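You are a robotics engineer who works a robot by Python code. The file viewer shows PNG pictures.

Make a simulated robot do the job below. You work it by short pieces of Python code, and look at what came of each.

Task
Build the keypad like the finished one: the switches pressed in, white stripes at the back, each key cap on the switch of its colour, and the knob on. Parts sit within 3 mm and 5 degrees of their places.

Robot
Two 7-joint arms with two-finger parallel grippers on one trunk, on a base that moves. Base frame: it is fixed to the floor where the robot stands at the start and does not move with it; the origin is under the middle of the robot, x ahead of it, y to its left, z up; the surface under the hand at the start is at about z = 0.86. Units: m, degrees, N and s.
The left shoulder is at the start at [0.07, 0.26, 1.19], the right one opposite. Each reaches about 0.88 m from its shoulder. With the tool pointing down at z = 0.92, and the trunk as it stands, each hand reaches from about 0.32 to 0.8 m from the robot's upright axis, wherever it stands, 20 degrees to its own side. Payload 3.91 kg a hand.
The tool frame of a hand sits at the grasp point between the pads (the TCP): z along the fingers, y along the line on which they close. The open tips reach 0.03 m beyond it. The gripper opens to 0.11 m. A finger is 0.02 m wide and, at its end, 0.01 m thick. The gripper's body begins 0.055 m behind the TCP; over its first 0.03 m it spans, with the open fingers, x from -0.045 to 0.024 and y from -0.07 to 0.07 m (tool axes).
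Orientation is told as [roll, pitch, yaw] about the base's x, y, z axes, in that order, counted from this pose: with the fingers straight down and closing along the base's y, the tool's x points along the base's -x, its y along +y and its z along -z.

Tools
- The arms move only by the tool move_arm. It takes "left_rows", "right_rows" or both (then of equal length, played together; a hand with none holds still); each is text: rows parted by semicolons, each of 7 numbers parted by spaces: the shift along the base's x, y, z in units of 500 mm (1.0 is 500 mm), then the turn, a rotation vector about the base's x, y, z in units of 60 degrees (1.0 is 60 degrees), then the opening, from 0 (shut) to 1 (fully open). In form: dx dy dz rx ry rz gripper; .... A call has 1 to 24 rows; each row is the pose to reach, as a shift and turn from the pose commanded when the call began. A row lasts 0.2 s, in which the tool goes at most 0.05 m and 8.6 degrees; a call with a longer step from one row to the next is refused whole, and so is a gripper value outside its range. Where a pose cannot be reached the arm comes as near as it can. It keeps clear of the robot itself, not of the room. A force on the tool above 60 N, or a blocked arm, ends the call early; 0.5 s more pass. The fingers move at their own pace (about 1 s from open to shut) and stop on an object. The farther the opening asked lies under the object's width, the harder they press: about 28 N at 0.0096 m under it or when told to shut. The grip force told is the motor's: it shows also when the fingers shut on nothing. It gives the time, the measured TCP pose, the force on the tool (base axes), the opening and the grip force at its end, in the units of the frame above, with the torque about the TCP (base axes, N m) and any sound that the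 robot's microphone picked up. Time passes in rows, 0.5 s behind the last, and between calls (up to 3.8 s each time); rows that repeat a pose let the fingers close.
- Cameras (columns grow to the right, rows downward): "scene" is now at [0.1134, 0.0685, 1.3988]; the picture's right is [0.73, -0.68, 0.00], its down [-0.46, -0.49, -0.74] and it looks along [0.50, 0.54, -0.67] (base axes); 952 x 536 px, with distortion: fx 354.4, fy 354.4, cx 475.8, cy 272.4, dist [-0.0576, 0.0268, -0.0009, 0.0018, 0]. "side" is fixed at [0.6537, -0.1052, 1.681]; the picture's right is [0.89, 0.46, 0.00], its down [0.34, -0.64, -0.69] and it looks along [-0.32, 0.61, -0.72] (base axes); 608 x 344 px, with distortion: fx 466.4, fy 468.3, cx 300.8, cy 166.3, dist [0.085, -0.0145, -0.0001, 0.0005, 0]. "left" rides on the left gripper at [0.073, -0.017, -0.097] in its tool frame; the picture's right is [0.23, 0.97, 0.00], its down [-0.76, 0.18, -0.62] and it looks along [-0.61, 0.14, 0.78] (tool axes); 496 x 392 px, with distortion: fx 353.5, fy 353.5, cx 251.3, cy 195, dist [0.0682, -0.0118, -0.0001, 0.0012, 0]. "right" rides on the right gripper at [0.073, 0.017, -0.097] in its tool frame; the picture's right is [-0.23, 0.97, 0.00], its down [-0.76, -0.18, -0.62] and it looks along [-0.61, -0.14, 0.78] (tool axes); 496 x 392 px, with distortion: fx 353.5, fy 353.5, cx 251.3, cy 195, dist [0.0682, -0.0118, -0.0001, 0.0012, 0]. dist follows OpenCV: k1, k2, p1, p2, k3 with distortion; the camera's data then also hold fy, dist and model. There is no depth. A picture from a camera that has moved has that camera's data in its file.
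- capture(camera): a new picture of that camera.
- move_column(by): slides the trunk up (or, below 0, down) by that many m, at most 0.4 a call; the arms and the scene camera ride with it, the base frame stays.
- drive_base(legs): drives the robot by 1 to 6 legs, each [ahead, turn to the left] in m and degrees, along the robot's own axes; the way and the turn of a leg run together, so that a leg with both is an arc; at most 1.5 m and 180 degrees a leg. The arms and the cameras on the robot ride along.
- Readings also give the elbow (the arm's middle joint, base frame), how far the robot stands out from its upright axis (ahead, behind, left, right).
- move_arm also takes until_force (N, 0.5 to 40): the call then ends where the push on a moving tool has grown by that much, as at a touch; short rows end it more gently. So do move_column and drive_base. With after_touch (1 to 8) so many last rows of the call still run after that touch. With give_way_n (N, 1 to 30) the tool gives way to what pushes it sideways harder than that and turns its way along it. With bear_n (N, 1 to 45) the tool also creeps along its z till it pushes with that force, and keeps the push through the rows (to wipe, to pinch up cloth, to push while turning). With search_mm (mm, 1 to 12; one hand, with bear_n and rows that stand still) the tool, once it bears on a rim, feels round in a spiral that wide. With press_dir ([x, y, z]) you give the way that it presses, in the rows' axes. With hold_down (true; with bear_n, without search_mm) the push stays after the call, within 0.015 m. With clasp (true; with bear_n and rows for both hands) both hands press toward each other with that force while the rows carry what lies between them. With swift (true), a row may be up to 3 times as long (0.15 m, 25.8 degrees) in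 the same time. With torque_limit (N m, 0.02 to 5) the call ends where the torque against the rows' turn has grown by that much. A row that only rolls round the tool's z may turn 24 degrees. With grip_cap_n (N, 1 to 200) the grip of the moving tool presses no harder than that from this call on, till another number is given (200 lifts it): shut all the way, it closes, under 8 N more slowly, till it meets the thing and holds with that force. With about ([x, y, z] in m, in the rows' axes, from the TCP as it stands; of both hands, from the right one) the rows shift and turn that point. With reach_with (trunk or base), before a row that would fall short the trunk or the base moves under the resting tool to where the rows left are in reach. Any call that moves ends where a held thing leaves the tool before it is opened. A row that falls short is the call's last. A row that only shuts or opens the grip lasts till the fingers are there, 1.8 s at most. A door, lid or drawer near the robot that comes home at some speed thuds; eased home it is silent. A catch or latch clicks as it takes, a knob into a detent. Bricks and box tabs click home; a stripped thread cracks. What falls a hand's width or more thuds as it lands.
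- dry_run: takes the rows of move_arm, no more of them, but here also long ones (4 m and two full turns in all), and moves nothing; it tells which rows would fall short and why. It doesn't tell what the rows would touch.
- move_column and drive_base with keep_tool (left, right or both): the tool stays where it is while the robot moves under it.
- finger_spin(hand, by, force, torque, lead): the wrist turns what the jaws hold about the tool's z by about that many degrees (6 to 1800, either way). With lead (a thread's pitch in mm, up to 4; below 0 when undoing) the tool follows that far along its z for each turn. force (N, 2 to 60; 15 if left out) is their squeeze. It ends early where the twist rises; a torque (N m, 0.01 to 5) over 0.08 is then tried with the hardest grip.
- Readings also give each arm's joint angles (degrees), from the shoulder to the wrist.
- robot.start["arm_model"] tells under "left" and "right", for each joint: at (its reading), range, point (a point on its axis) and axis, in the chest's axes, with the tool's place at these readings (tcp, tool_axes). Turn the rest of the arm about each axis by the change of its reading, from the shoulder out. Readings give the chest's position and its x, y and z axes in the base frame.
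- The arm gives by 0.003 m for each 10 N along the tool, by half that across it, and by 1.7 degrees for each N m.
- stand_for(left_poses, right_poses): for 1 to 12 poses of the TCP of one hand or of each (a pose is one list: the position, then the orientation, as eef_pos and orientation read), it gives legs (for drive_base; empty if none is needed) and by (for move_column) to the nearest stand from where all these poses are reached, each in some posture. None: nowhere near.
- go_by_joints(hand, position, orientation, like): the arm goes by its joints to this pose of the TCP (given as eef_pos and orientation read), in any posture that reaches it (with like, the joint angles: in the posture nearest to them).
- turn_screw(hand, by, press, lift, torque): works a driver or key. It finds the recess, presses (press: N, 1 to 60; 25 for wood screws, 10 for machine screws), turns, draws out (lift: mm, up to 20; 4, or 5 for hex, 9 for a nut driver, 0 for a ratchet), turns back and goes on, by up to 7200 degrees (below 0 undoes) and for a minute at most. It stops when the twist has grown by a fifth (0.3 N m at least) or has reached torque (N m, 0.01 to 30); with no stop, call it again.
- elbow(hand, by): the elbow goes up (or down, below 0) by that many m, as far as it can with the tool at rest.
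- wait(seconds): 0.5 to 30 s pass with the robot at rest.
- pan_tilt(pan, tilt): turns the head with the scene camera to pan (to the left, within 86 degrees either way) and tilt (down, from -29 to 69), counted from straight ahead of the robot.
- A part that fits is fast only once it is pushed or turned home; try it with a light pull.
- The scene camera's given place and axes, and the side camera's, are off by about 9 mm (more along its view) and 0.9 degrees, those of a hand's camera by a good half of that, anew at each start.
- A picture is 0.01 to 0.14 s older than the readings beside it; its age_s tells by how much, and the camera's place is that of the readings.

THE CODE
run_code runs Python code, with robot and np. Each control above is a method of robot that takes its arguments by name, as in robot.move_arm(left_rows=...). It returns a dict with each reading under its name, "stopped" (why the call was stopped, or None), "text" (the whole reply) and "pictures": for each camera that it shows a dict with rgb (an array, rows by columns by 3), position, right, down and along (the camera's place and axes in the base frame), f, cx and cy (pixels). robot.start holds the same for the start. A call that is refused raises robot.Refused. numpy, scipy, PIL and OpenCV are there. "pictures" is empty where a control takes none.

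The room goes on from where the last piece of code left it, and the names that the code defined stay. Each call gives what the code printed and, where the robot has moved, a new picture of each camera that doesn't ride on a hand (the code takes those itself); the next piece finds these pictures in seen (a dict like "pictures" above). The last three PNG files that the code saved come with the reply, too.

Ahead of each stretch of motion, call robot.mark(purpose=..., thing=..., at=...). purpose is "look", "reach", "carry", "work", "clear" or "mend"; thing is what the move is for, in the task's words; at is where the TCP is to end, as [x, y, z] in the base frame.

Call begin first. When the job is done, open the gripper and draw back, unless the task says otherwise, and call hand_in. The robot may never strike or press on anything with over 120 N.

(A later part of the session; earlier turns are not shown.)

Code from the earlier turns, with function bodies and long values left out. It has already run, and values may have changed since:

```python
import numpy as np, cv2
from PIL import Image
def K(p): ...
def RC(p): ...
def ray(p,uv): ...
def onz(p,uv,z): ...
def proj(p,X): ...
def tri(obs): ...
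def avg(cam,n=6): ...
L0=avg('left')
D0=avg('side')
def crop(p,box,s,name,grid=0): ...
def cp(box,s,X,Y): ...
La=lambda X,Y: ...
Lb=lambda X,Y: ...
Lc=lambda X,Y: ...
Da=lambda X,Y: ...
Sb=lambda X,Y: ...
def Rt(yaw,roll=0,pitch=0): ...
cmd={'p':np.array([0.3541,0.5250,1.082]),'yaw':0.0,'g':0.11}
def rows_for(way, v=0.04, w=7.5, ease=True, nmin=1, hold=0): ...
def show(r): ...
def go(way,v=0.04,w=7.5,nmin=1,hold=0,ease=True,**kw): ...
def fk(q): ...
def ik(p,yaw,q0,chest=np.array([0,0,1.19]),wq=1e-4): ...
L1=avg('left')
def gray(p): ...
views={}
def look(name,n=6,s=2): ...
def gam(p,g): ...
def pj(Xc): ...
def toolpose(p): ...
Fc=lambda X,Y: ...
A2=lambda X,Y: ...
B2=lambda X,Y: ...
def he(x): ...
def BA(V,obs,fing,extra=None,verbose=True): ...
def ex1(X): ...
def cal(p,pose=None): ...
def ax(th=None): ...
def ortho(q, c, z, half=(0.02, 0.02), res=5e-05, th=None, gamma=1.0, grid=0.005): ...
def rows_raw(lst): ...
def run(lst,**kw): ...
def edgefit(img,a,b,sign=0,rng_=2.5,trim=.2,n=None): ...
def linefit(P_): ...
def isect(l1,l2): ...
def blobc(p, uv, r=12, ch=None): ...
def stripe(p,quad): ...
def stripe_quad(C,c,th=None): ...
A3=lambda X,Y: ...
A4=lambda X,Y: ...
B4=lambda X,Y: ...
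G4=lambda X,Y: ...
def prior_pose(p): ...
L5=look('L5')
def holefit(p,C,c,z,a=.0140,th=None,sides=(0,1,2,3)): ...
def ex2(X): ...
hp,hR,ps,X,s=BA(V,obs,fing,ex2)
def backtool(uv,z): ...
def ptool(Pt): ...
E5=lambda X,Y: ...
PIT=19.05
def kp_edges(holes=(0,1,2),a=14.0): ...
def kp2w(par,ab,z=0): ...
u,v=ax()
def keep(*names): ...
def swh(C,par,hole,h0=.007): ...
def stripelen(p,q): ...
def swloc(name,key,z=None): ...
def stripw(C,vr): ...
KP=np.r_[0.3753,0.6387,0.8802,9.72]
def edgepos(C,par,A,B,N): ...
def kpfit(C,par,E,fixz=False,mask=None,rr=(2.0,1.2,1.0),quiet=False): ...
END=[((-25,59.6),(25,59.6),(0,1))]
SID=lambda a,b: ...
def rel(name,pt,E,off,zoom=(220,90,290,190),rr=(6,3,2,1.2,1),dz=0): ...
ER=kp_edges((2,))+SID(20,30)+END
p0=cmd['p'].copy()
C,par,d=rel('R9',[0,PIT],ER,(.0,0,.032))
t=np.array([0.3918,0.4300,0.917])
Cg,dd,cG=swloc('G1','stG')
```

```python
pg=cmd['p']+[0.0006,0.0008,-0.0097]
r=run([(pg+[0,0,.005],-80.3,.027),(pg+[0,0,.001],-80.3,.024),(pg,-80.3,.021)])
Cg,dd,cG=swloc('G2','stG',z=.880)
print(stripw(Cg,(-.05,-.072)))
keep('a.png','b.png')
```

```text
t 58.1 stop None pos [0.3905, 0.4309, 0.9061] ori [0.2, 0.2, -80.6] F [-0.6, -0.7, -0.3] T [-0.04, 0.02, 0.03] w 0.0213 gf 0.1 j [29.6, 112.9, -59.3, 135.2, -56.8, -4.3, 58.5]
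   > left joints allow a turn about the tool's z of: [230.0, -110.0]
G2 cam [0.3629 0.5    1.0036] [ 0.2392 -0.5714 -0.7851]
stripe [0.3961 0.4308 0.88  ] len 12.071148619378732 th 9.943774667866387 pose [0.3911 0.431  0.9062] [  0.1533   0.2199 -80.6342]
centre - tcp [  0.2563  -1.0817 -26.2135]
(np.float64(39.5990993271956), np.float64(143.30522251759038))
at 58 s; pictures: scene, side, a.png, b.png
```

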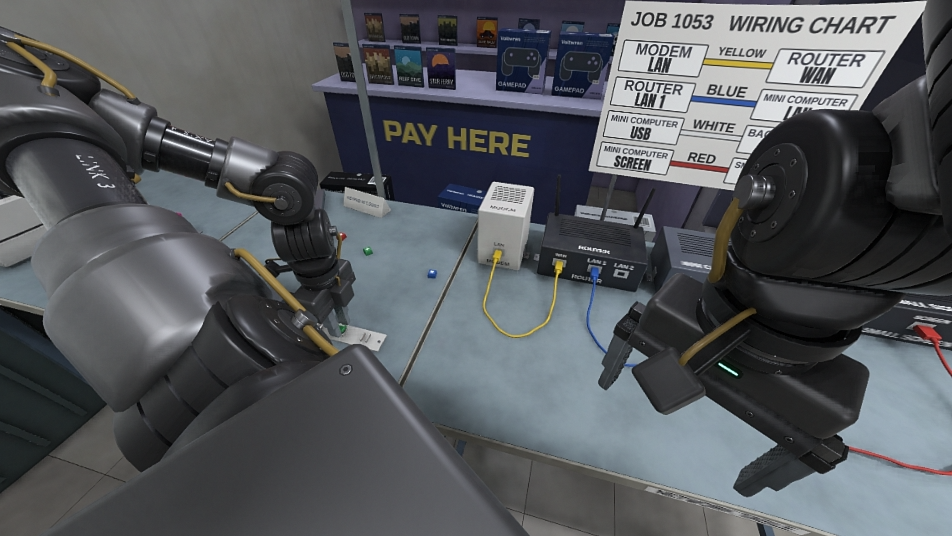

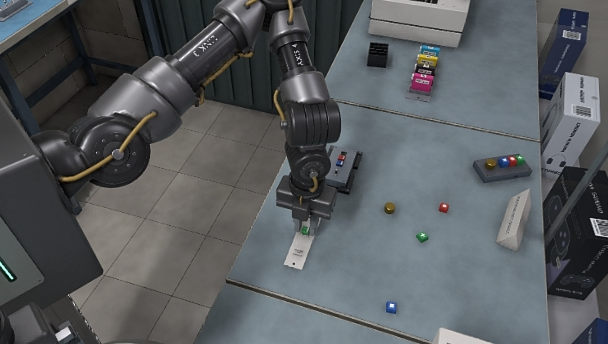

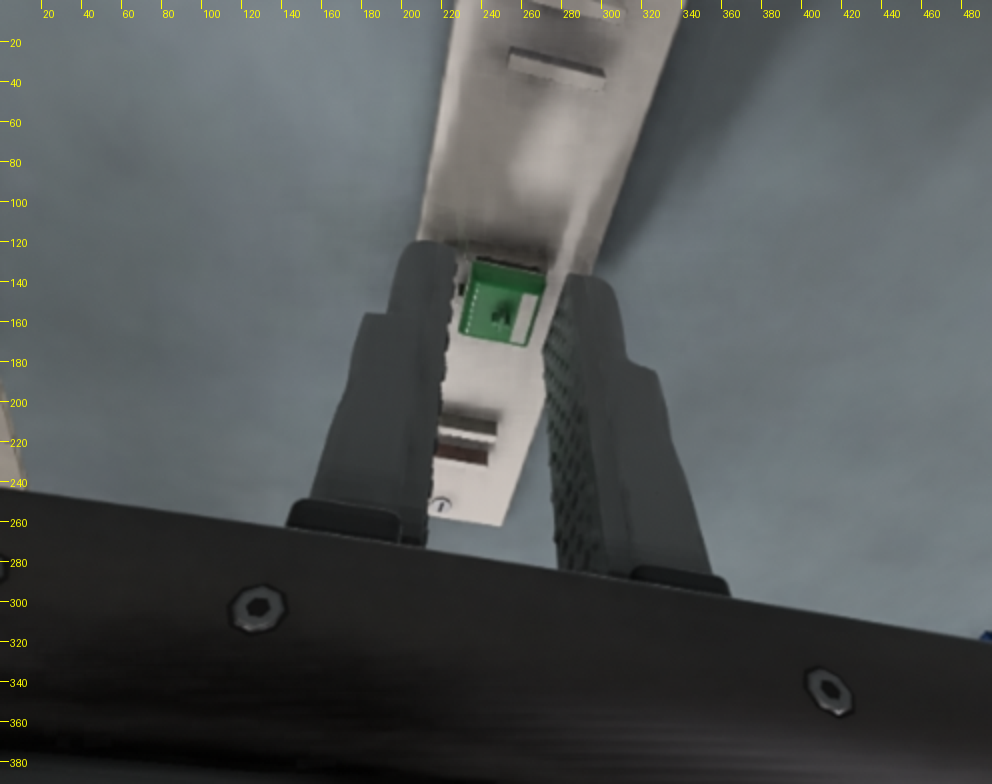

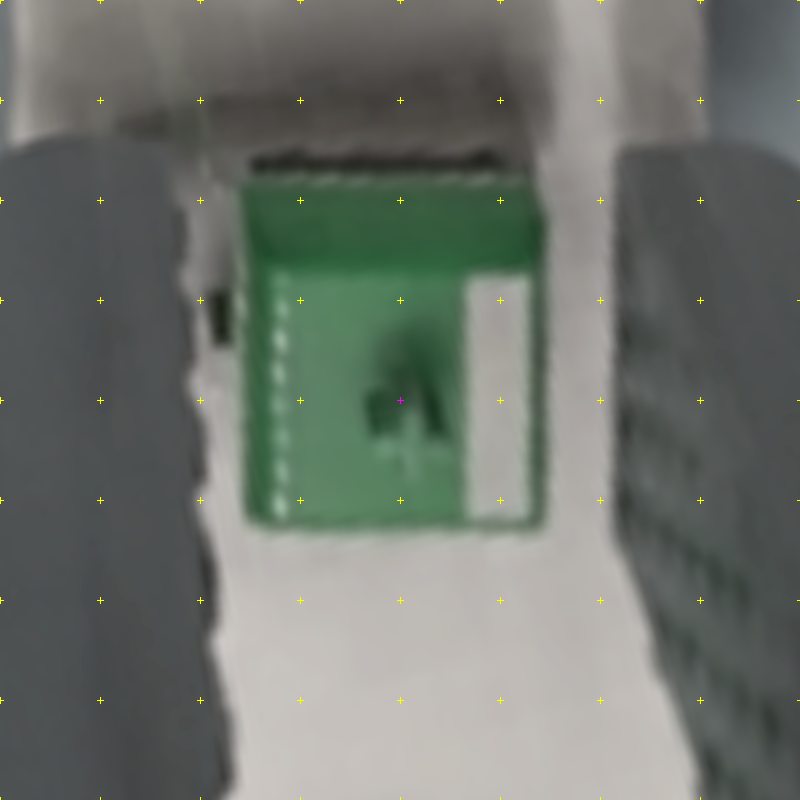

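```python
r=run([(cmd['p'],-80.3,0)])
Gg=look('G3'); cGg,qGg=stripe(Gg,stripe_quad(Cg,onz(Cg,cG,.88))); cGg,qGg=stripe(Gg,qGg)
W=np.array([backtool(a,.0257) for a in qGg])*1e3; print(W, W.mean(0))
h=kp2w(KP,[0,2*PIT])[0]
robot.mark(purpose='carry',thing='green switch',at=[h[0],h[1],0.912])
p0=cmd['p'].copy(); t=np.r_[h[:2]+0.0008*v[:2]+[.0004,0],0.9225]
r=go([(p0+[0,0,.02],-80.3,0),(p0+[-.005,.035,.04],-80.3,0),(t+[.005,-.03,.026],-80.3,0),(t+[0,0,.009],-80.3,0),(t,-80.3,0)],v=0.04,hold=2)
EG=SID(35,45)+END
C,par,d=rel('G4',[0,2*PIT],EG,(W.mean(0)[0]*1e-3,0,.036))
```

```text
t 58.9 stop None pos [0.3909, 0.4312, 0.9056] ori [0.2, 0.2, -80.6] F [-0.4, 0.3, -0.2] T [0.03, 0.0, -0.01] w 0.0146 gf 27.5 j [29.6, 112.9, -59.4, 135.1, -56.8, -4.3, 58.4]
   > left_mean force: [-0.04, 0.06, 0.06]
   > left joints allow a turn about the tool's z of: [230.0, -110.0]
G3 cam [0.3634 0.5003 1.0031] [ 0.2389 -0.5717 -0.7849]
[[ 4.4437  3.3417 25.7   ]
 [ 4.4673  6.5124 25.7   ]
 [-7.5143  6.4275 25.7   ]
 [-7.5394  3.3223 25.7   ]] [-1.5357  4.901  25.7   ]
t 61.1 stop None pos [0.3687, 0.678, 0.9199] ori [0.2, 0.3, -80.6] F [0.4, 0.0, 0.8] T [0.01, 0.02, 0.03] w 0.0146 gf 28.5 j [36.5, 120.7, -85.9, 92.6, -43.9, 22.2, 13.7]
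G4 cam [0.3395 0.7464 1.0171] [ 0.2398 -0.5725 -0.7841]
kpfit [0.3748 0.6384 0.8809 9.8144] n 187 mad 0.027
target - part (mm) xyz [-0.5024 -0.4385 -2.9681] u,v -0.57 -0.35 dyaw 0.46 pose [0.3685 0.6777 0.9199] [  0.17   0.23 -80.64]
at 61 s; pictures: scene, side, a.png, b.png, c.png
```

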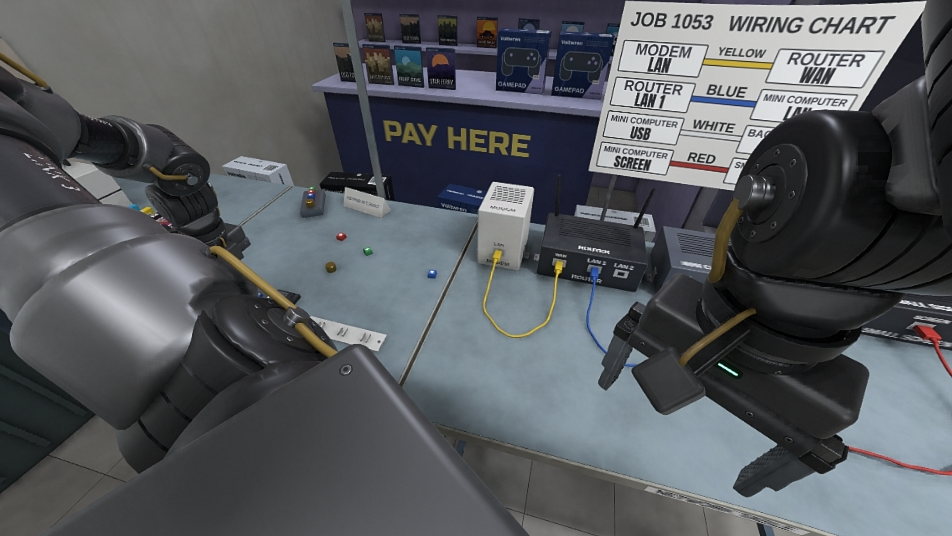

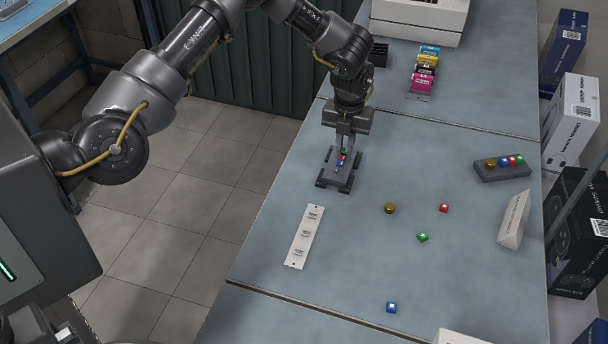

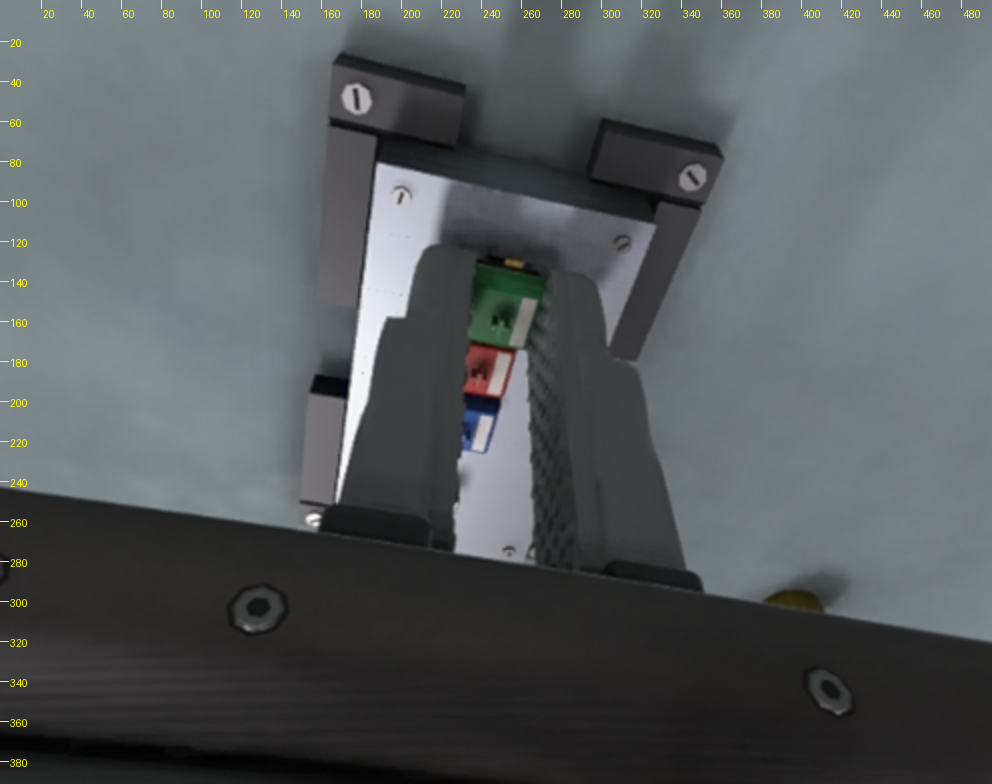

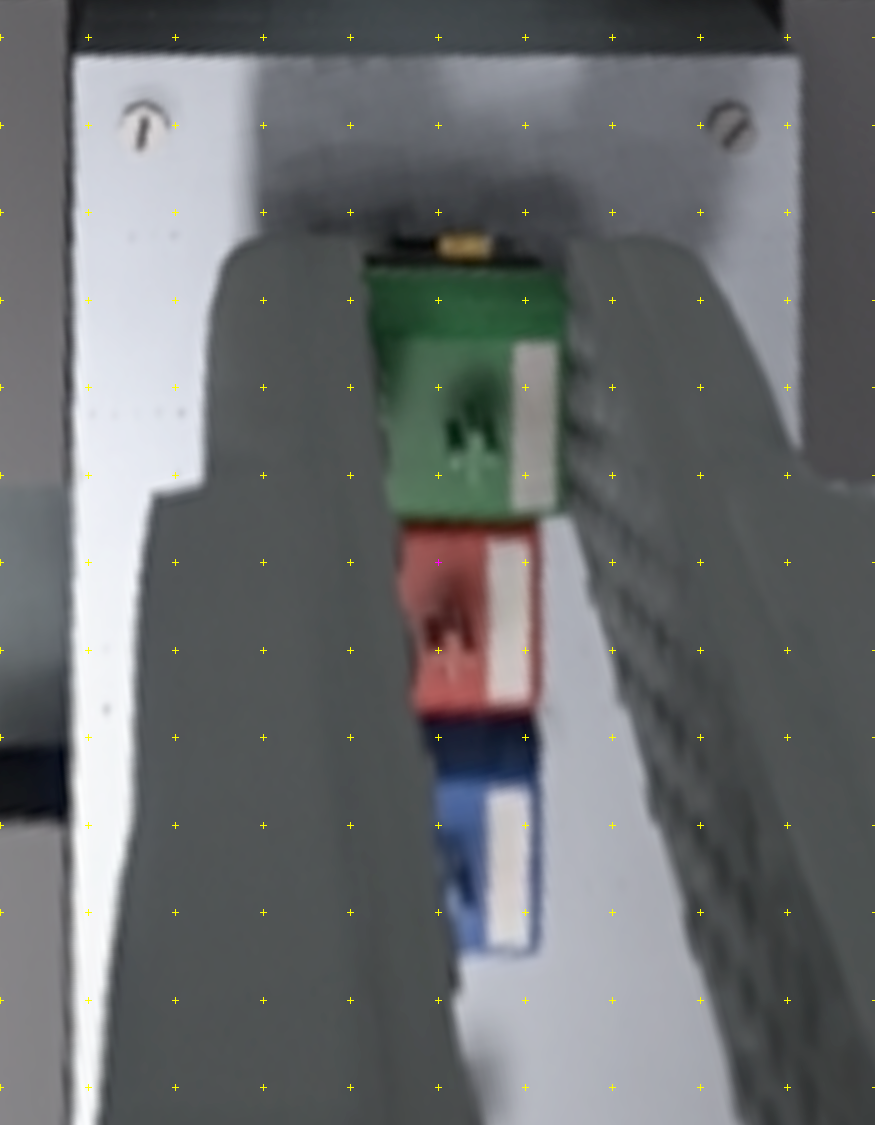

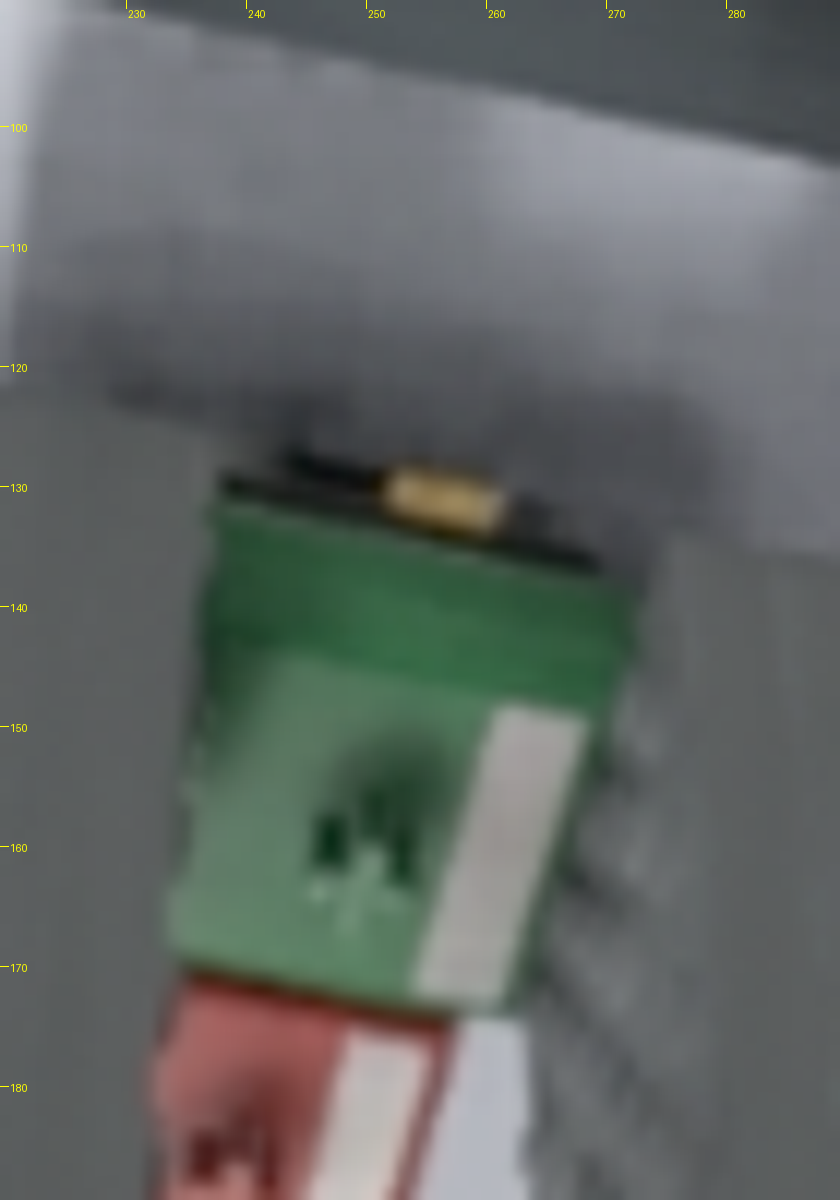

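```python
offG=(W.mean(0)[0]*1e-3,0,.036)
robot.mark(purpose='work',thing='press the green switch in',at=[0.368,0.677,0.912])
p0=cmd['p'].copy(); d=np.array([-.00035,-.00035,0])
r=run([(p0+d-[0,0,z*1e-3],-80.05,0) for z in (1,2.2,3.4,4.6,5.6)])
C,par,d=rel('G5',[0,2*PIT],EG,offG)
keep('c.png')
```

```text
t 62.4 stop None pos [0.3692, 0.6777, 0.9166] ori [0.1, 0.2, -80.1] F [0.2, -0.6, 0.3] T [0.0, 0.01, 0.0] w 0.0146 gf 28.4 j [36.8, 120.5, -86.5, 92.8, -43.6, 21.7, 14.4]
   > left joints allow a turn about the tool's z of: [230.0, -170.0]
G5 cam [0.3383 0.7468 1.0132] [ 0.2444 -0.5687 -0.7854]
kpfit [0.3754 0.6395 0.8815 9.8748] n 192 mad 0.027
target - part (mm) xyz [0.1121 0.3763 1.3071] u,v 0.17 0.35 dyaw 0.0 pose [0.3684 0.678  0.9162] [  0.11   0.24 -80.13]
at 62 s; pictures: scene, side, c.png
```

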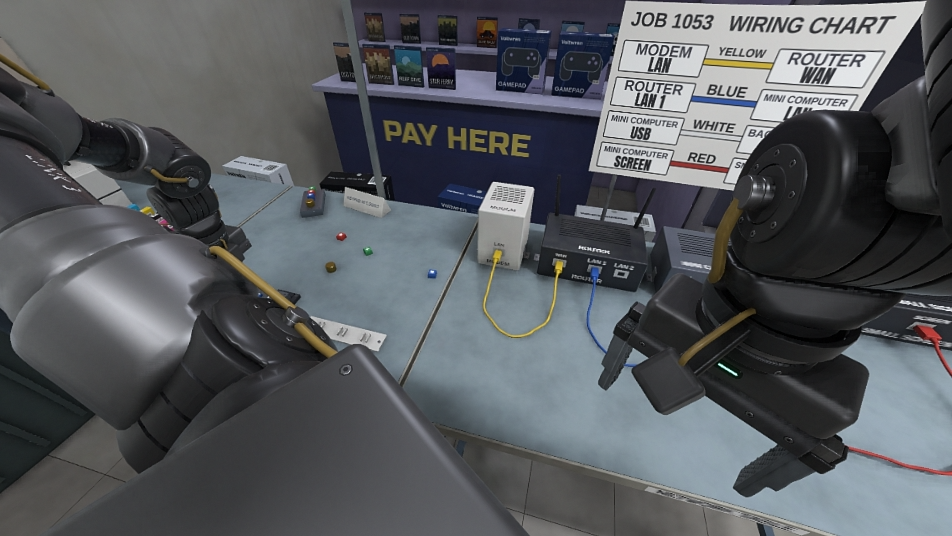

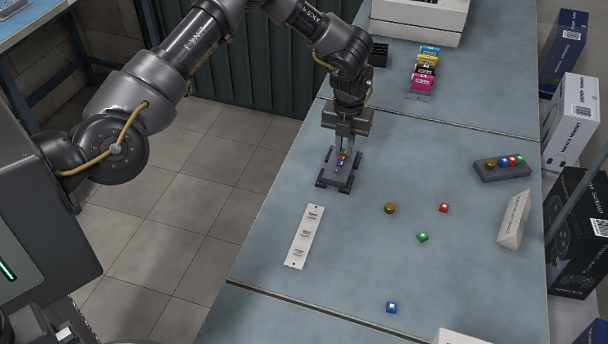

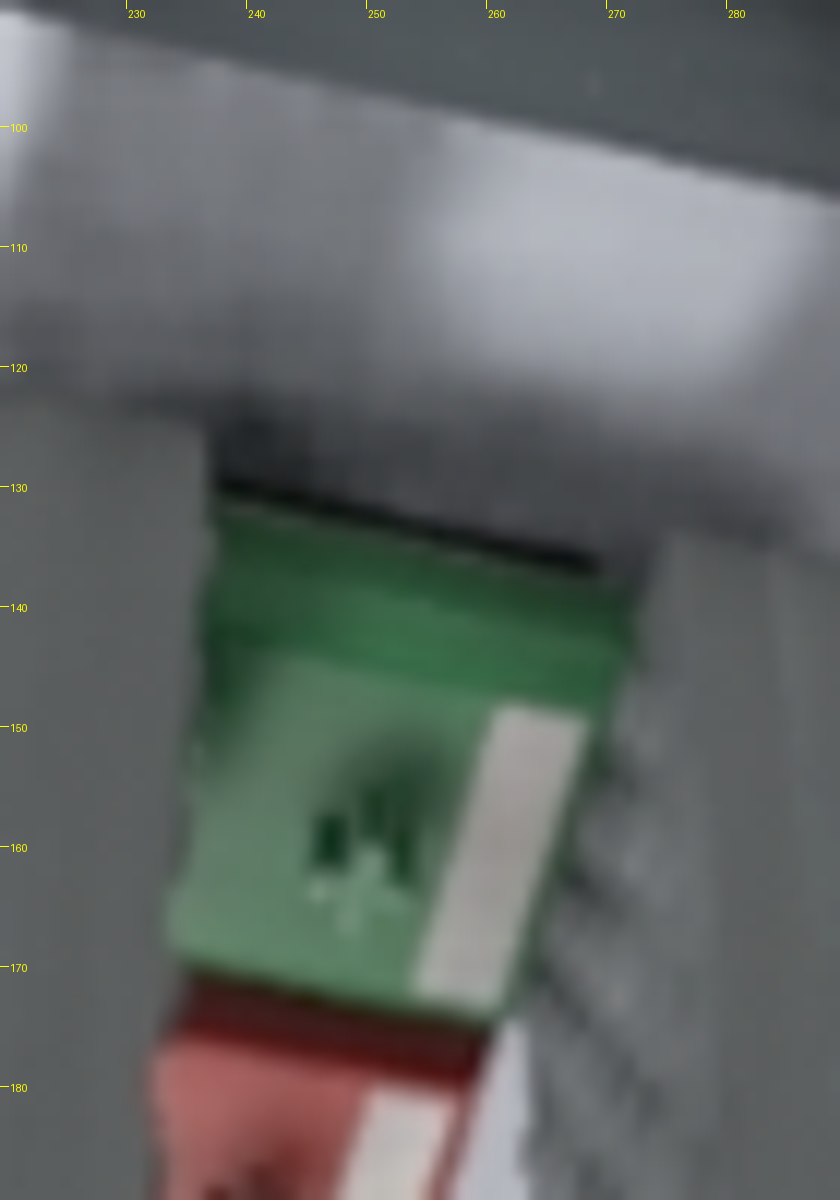

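```python
p0=cmd['p'].copy()
r=run([(p0-[0,0,z*1e-3],-80.05,0) for z in (1,1.8)])
C,par,d=rel('G6',[0,2*PIT],EG,offG)
if d[2]>.0023:
    r=run([(cmd['p'],-80.05,0)]*5,bear_n=25)
    C,par,d=rel('G7',[0,2*PIT],EG,offG)
    for k in range(3): swh(C,par,k,.0063)
keep('b.png','c.png')
```

```text
t 63.1 stop None pos [0.3693, 0.6776, 0.9147] ori [0.1, 0.3, -80.1] F [-1.2, 1.2, -0.7] T [0.01, 0.02, 0.01] w 0.0146 gf 27.7 j [36.9, 120.2, -86.6, 92.7, -43.6, 21.5, 14.5]
   > left joints allow a turn about the tool's z of: [230.0, -170.0]
G6 cam [0.3388 0.7463 1.0104] [ 0.2435 -0.5699 -0.7848]
kpfit [0.3751 0.6392 0.881  9.7904] n 194 mad 0.027
target - part (mm) xyz [-0.2862  0.4392  3.0817] u,v -0.21 0.48 dyaw -0.06 pose [0.3687 0.6776 0.9139] [  0.08   0.25 -80.15]
t 64.3 stop None pos [0.367, 0.6782, 0.9128] ori [0.6, 0.8, -80.0] F [0.5, 3.2, 23.1] T [0.03, -0.04, -0.01] w 0.0146 gf 28.1 j [37.2, 119.9, -87.4, 92.4, -42.8, 21.0, 14.5]
   > left_mean force: [0.33, 1.9, 15.82]
   > left joints allow a turn about the tool's z of: [230.0, -170.0]
   > heard: snap
G7 cam [0.3383 0.7457 1.0085] [ 0.2495 -0.5632 -0.7879]
kpfit [0.3746 0.6396 0.8806 9.8096] n 195 mad 0.03
target - part (mm) xyz [-0.0295  0.1365  4.7212] u,v -0.01 0.14 dyaw -0.12 pose [0.3676 0.678  0.9118] [  0.57   0.7  -80.07]
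stripe over plate mm 6.0 u 4.74
stripe over plate mm 6.25 u 4.74
stripe over plate mm 6.78 u 4.68
at 64 s; pictures: scene, side, b.png, c.png
```

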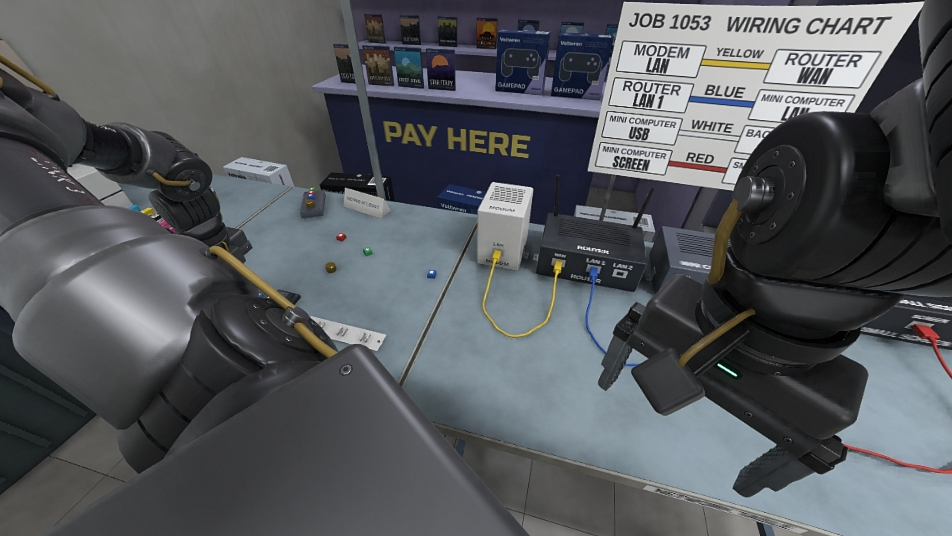

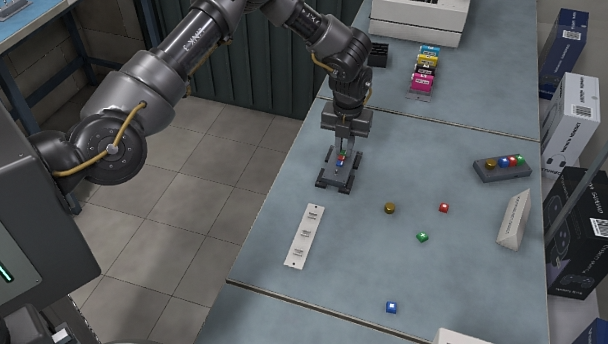

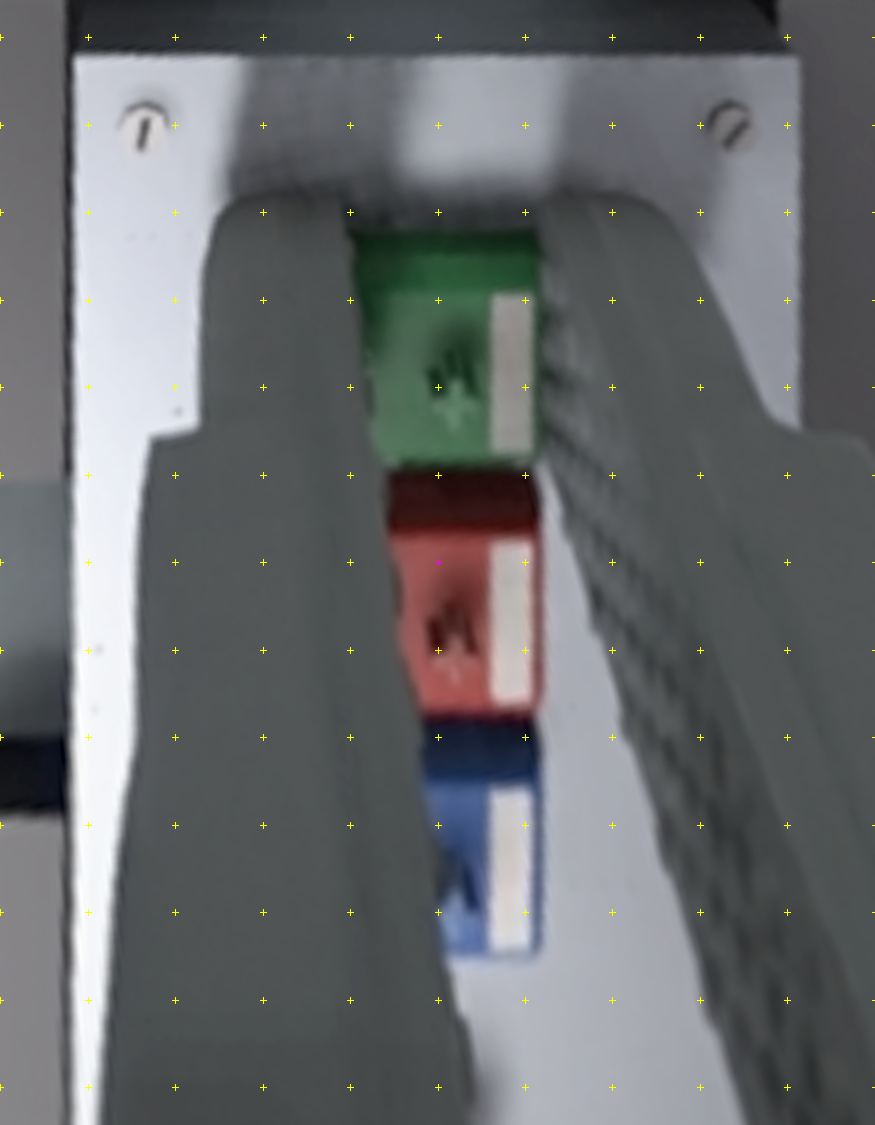

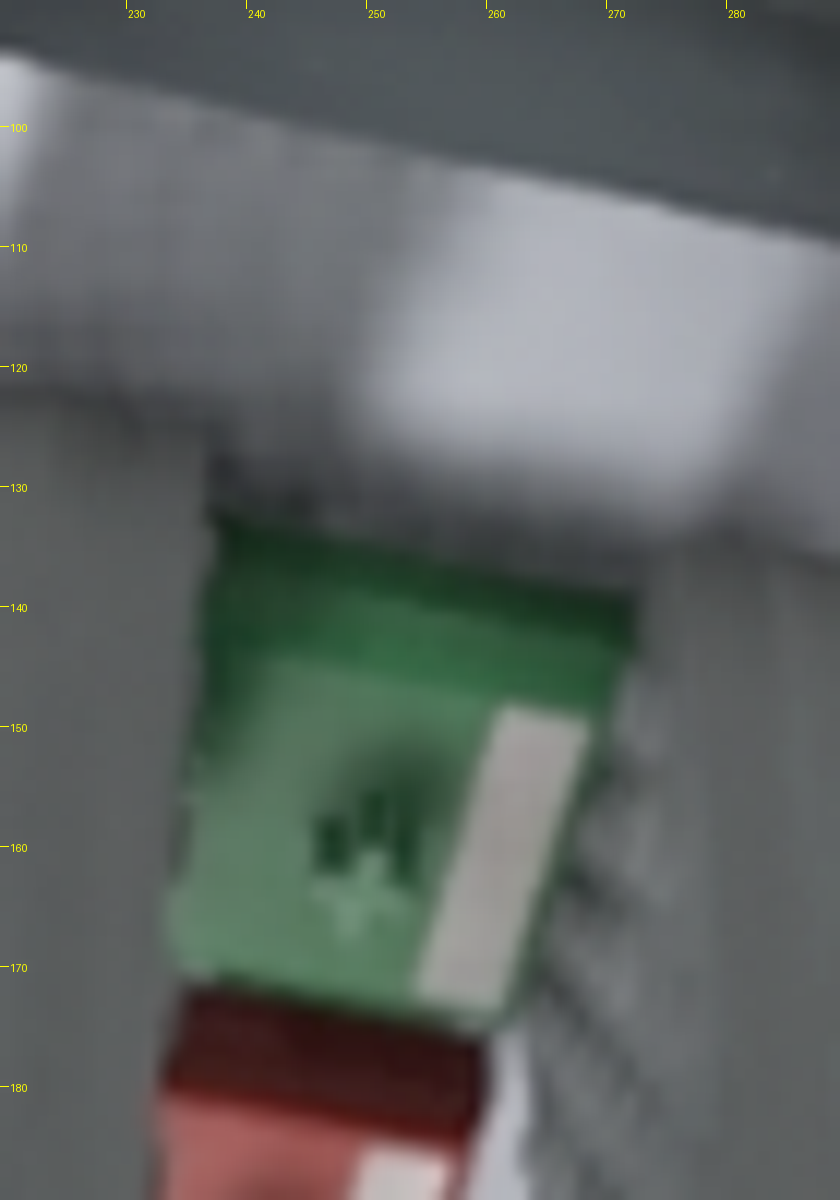

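```python
C0=cal(L0,ps[0]);C1=cal(L1,ps[1]);C5=cal(L5,ps[5])
capR=onz(C0,Lc(888,805),.870);capG=onz(C0,Lc(246,612),.870);knob=onz(C0,Lc(671,219),.875)
print(capR,capG,knob)
# side camera offset from known points
for nm,uv,Pw in [('red',(444,205.5),capR),('green',(422.5,234.8),capG)]:
    print(nm,onz(D0,uv,.87)-Pw)
capB=onz(D0,(391.5,305.3),.87)-(onz(D0,(422.5,234.8),.87)-capG); print('blue',capB,onz(C0,(67,222),.87))
D1=dict(D0); D1['position']=np.array(D0['position'])-(onz(D0,(422.5,234.8),.87)-capG)
rows_=[]
for Cc in [C0,D1,cal(views['L2'],ps[2])]:
    rows_.append(np.hstack([ortho(Cc,c,.860,half=(.025,.025),res=1.5e-4,th=0,gamma=.8) for c in (capB,capR,capG,knob)]))
Image.fromarray(np.vstack(rows_)).save('a.png')
crop(gam(L5,.8),(380,225,496,330),9,'b.png',10)
```

```text
[0.631  0.6403 0.87  ] [0.613  0.5403 0.87  ] [0.5247 0.579  0.875 ]
red [ 0.0008 -0.0208  0.    ]
green [ 0.0008 -0.0184  0.    ]
blue [0.6094 0.3606 0.87  ] [0.6111 0.3613 0.87  ]
at 64 s; pictures: a.png, b.png
```

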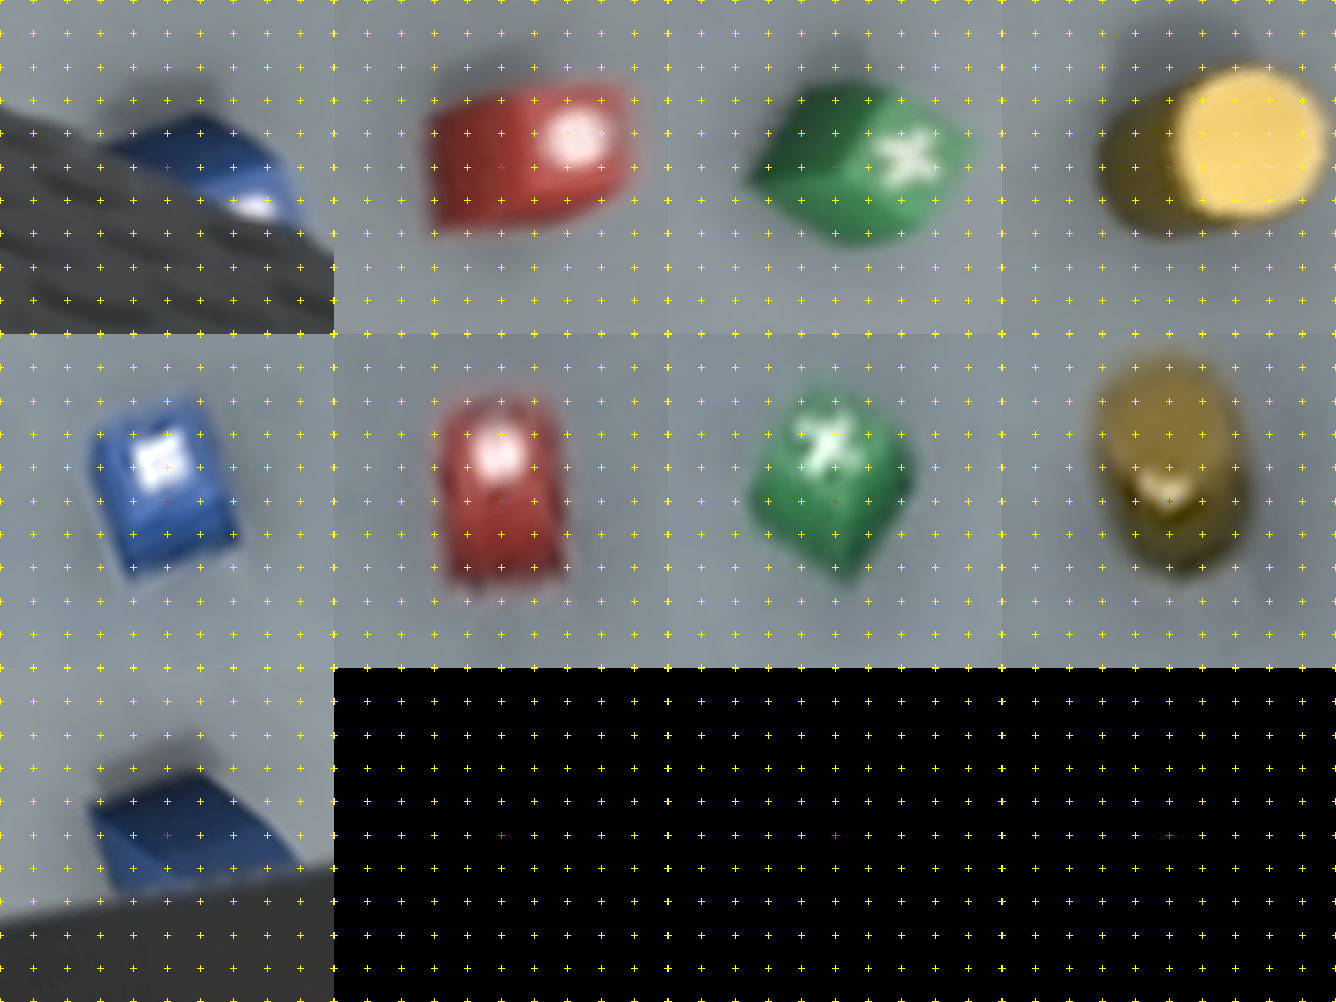

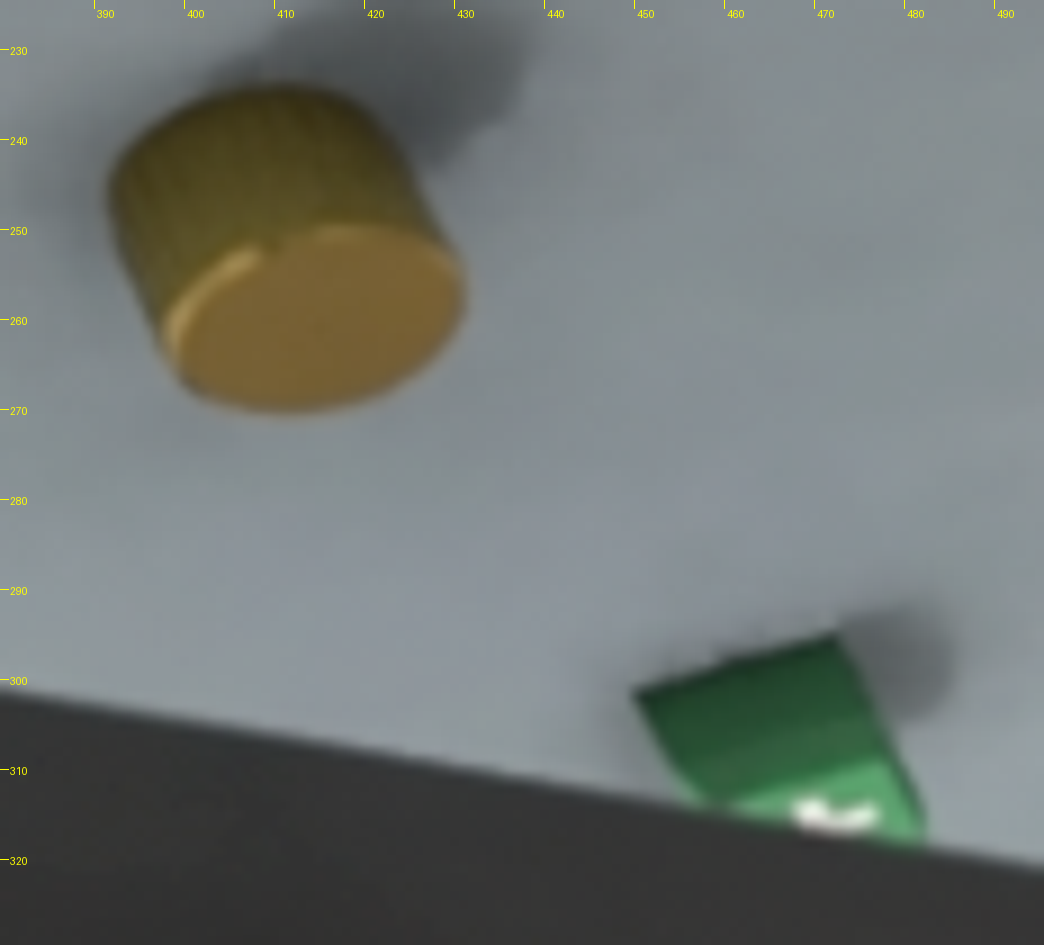

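```python
robot.mark(purpose='clear',thing='green switch',at=[0.368,0.678,0.935])
r=run([(cmd['p'],-80.05,0)]*3,bear_n=1)
cmd['p']=np.array([0.3680,0.6783,0.9115]);cmd['yaw']=-80.1
p0=cmd['p'].copy()
r=run([(p0+[0,0,.0005],-80.1,.026)])
C,par,d=rel('G8',[0,2*PIT],EG,offG)
for k in range(3): swh(C,par,k,.0063)
Image.open('b.png').save('d.png')
robot.mark(purpose='reach',thing='blue key cap',at=[0.6085,0.3605,0.8935])
t=np.array([0.6085,0.3605,0.918])
r=go([(p0+[0,0,.018],-80.1,.03),(p0+[.02,-.025,.038],-79.5,.034),(t+[-.025,.03,.028],-73,.036),(t+[0,0,.008],-72,.036),(t,-72,.036)],v=0.04,hold=1)
p=look('B1'); CB=cal(p,prior_pose(p)); print(CB['tool'][0])
crop(gam(p,.8),(205,85,305,185),10,'c.png',10)
keep('a.png','c.png')
```

```text
t 65.1 stop None pos [0.3672, 0.6783, 0.9128] ori [0.2, 0.4, -79.9] F [-0.8, 1.2, 3.8] T [0.06, 0.02, 0.02] w 0.0146 gf 27.9 j [36.9, 120.1, -86.9, 92.7, -43.2, 21.3, 14.6]
   > left_mean force: [-0.32, 1.32, 11.72]
   > left joints allow a turn about the tool's z of: [230.0, -170.0]
t 65.9 stop None pos [0.369, 0.6771, 0.9114] ori [0.1, 0.4, -80.0] F [0.3, 0.0, 0.4] T [0.01, 0.01, 0.01] w 0.0254 gf 0.1 j [36.8, 120.1, -86.8, 92.7, -43.3, 21.3, 14.7]
   > left joints allow a turn about the tool's z of: [230.0, -170.0]
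G8 cam [0.3399 0.7454 1.0095] [ 0.2467 -0.568  -0.7852]
kpfit [0.3755 0.6388 0.8808 9.8732] n 196 mad 0.023
target - part (mm) xyz [-0.585   0.5564  5.0361] u,v -0.48 0.65 dyaw -0.09 pose [0.3693 0.677  0.9118] [  0.17   0.34 -80.04]
stripe over plate mm 5.63 u 4.83
stripe over plate mm 6.42 u 4.74
stripe over plate mm 6.55 u 4.77
t 69.2 stop None pos [0.6112, 0.3601, 0.9169] ori [0.0, 0.3, -72.1] F [0.8, -0.2, -0.7] T [-0.01, 0.03, -0.02] w 0.0357 gf 0.1 j [-45.1, 119.0, 16.9, 100.2, -55.5, 14.2, 70.1]
B1 cam [0.5718 0.424  1.0151] [ 0.3207 -0.5304 -0.7847]
[0.6108 0.3601 0.9174]
at 69 s; pictures: scene, side, d.png, a.png, c.png
```

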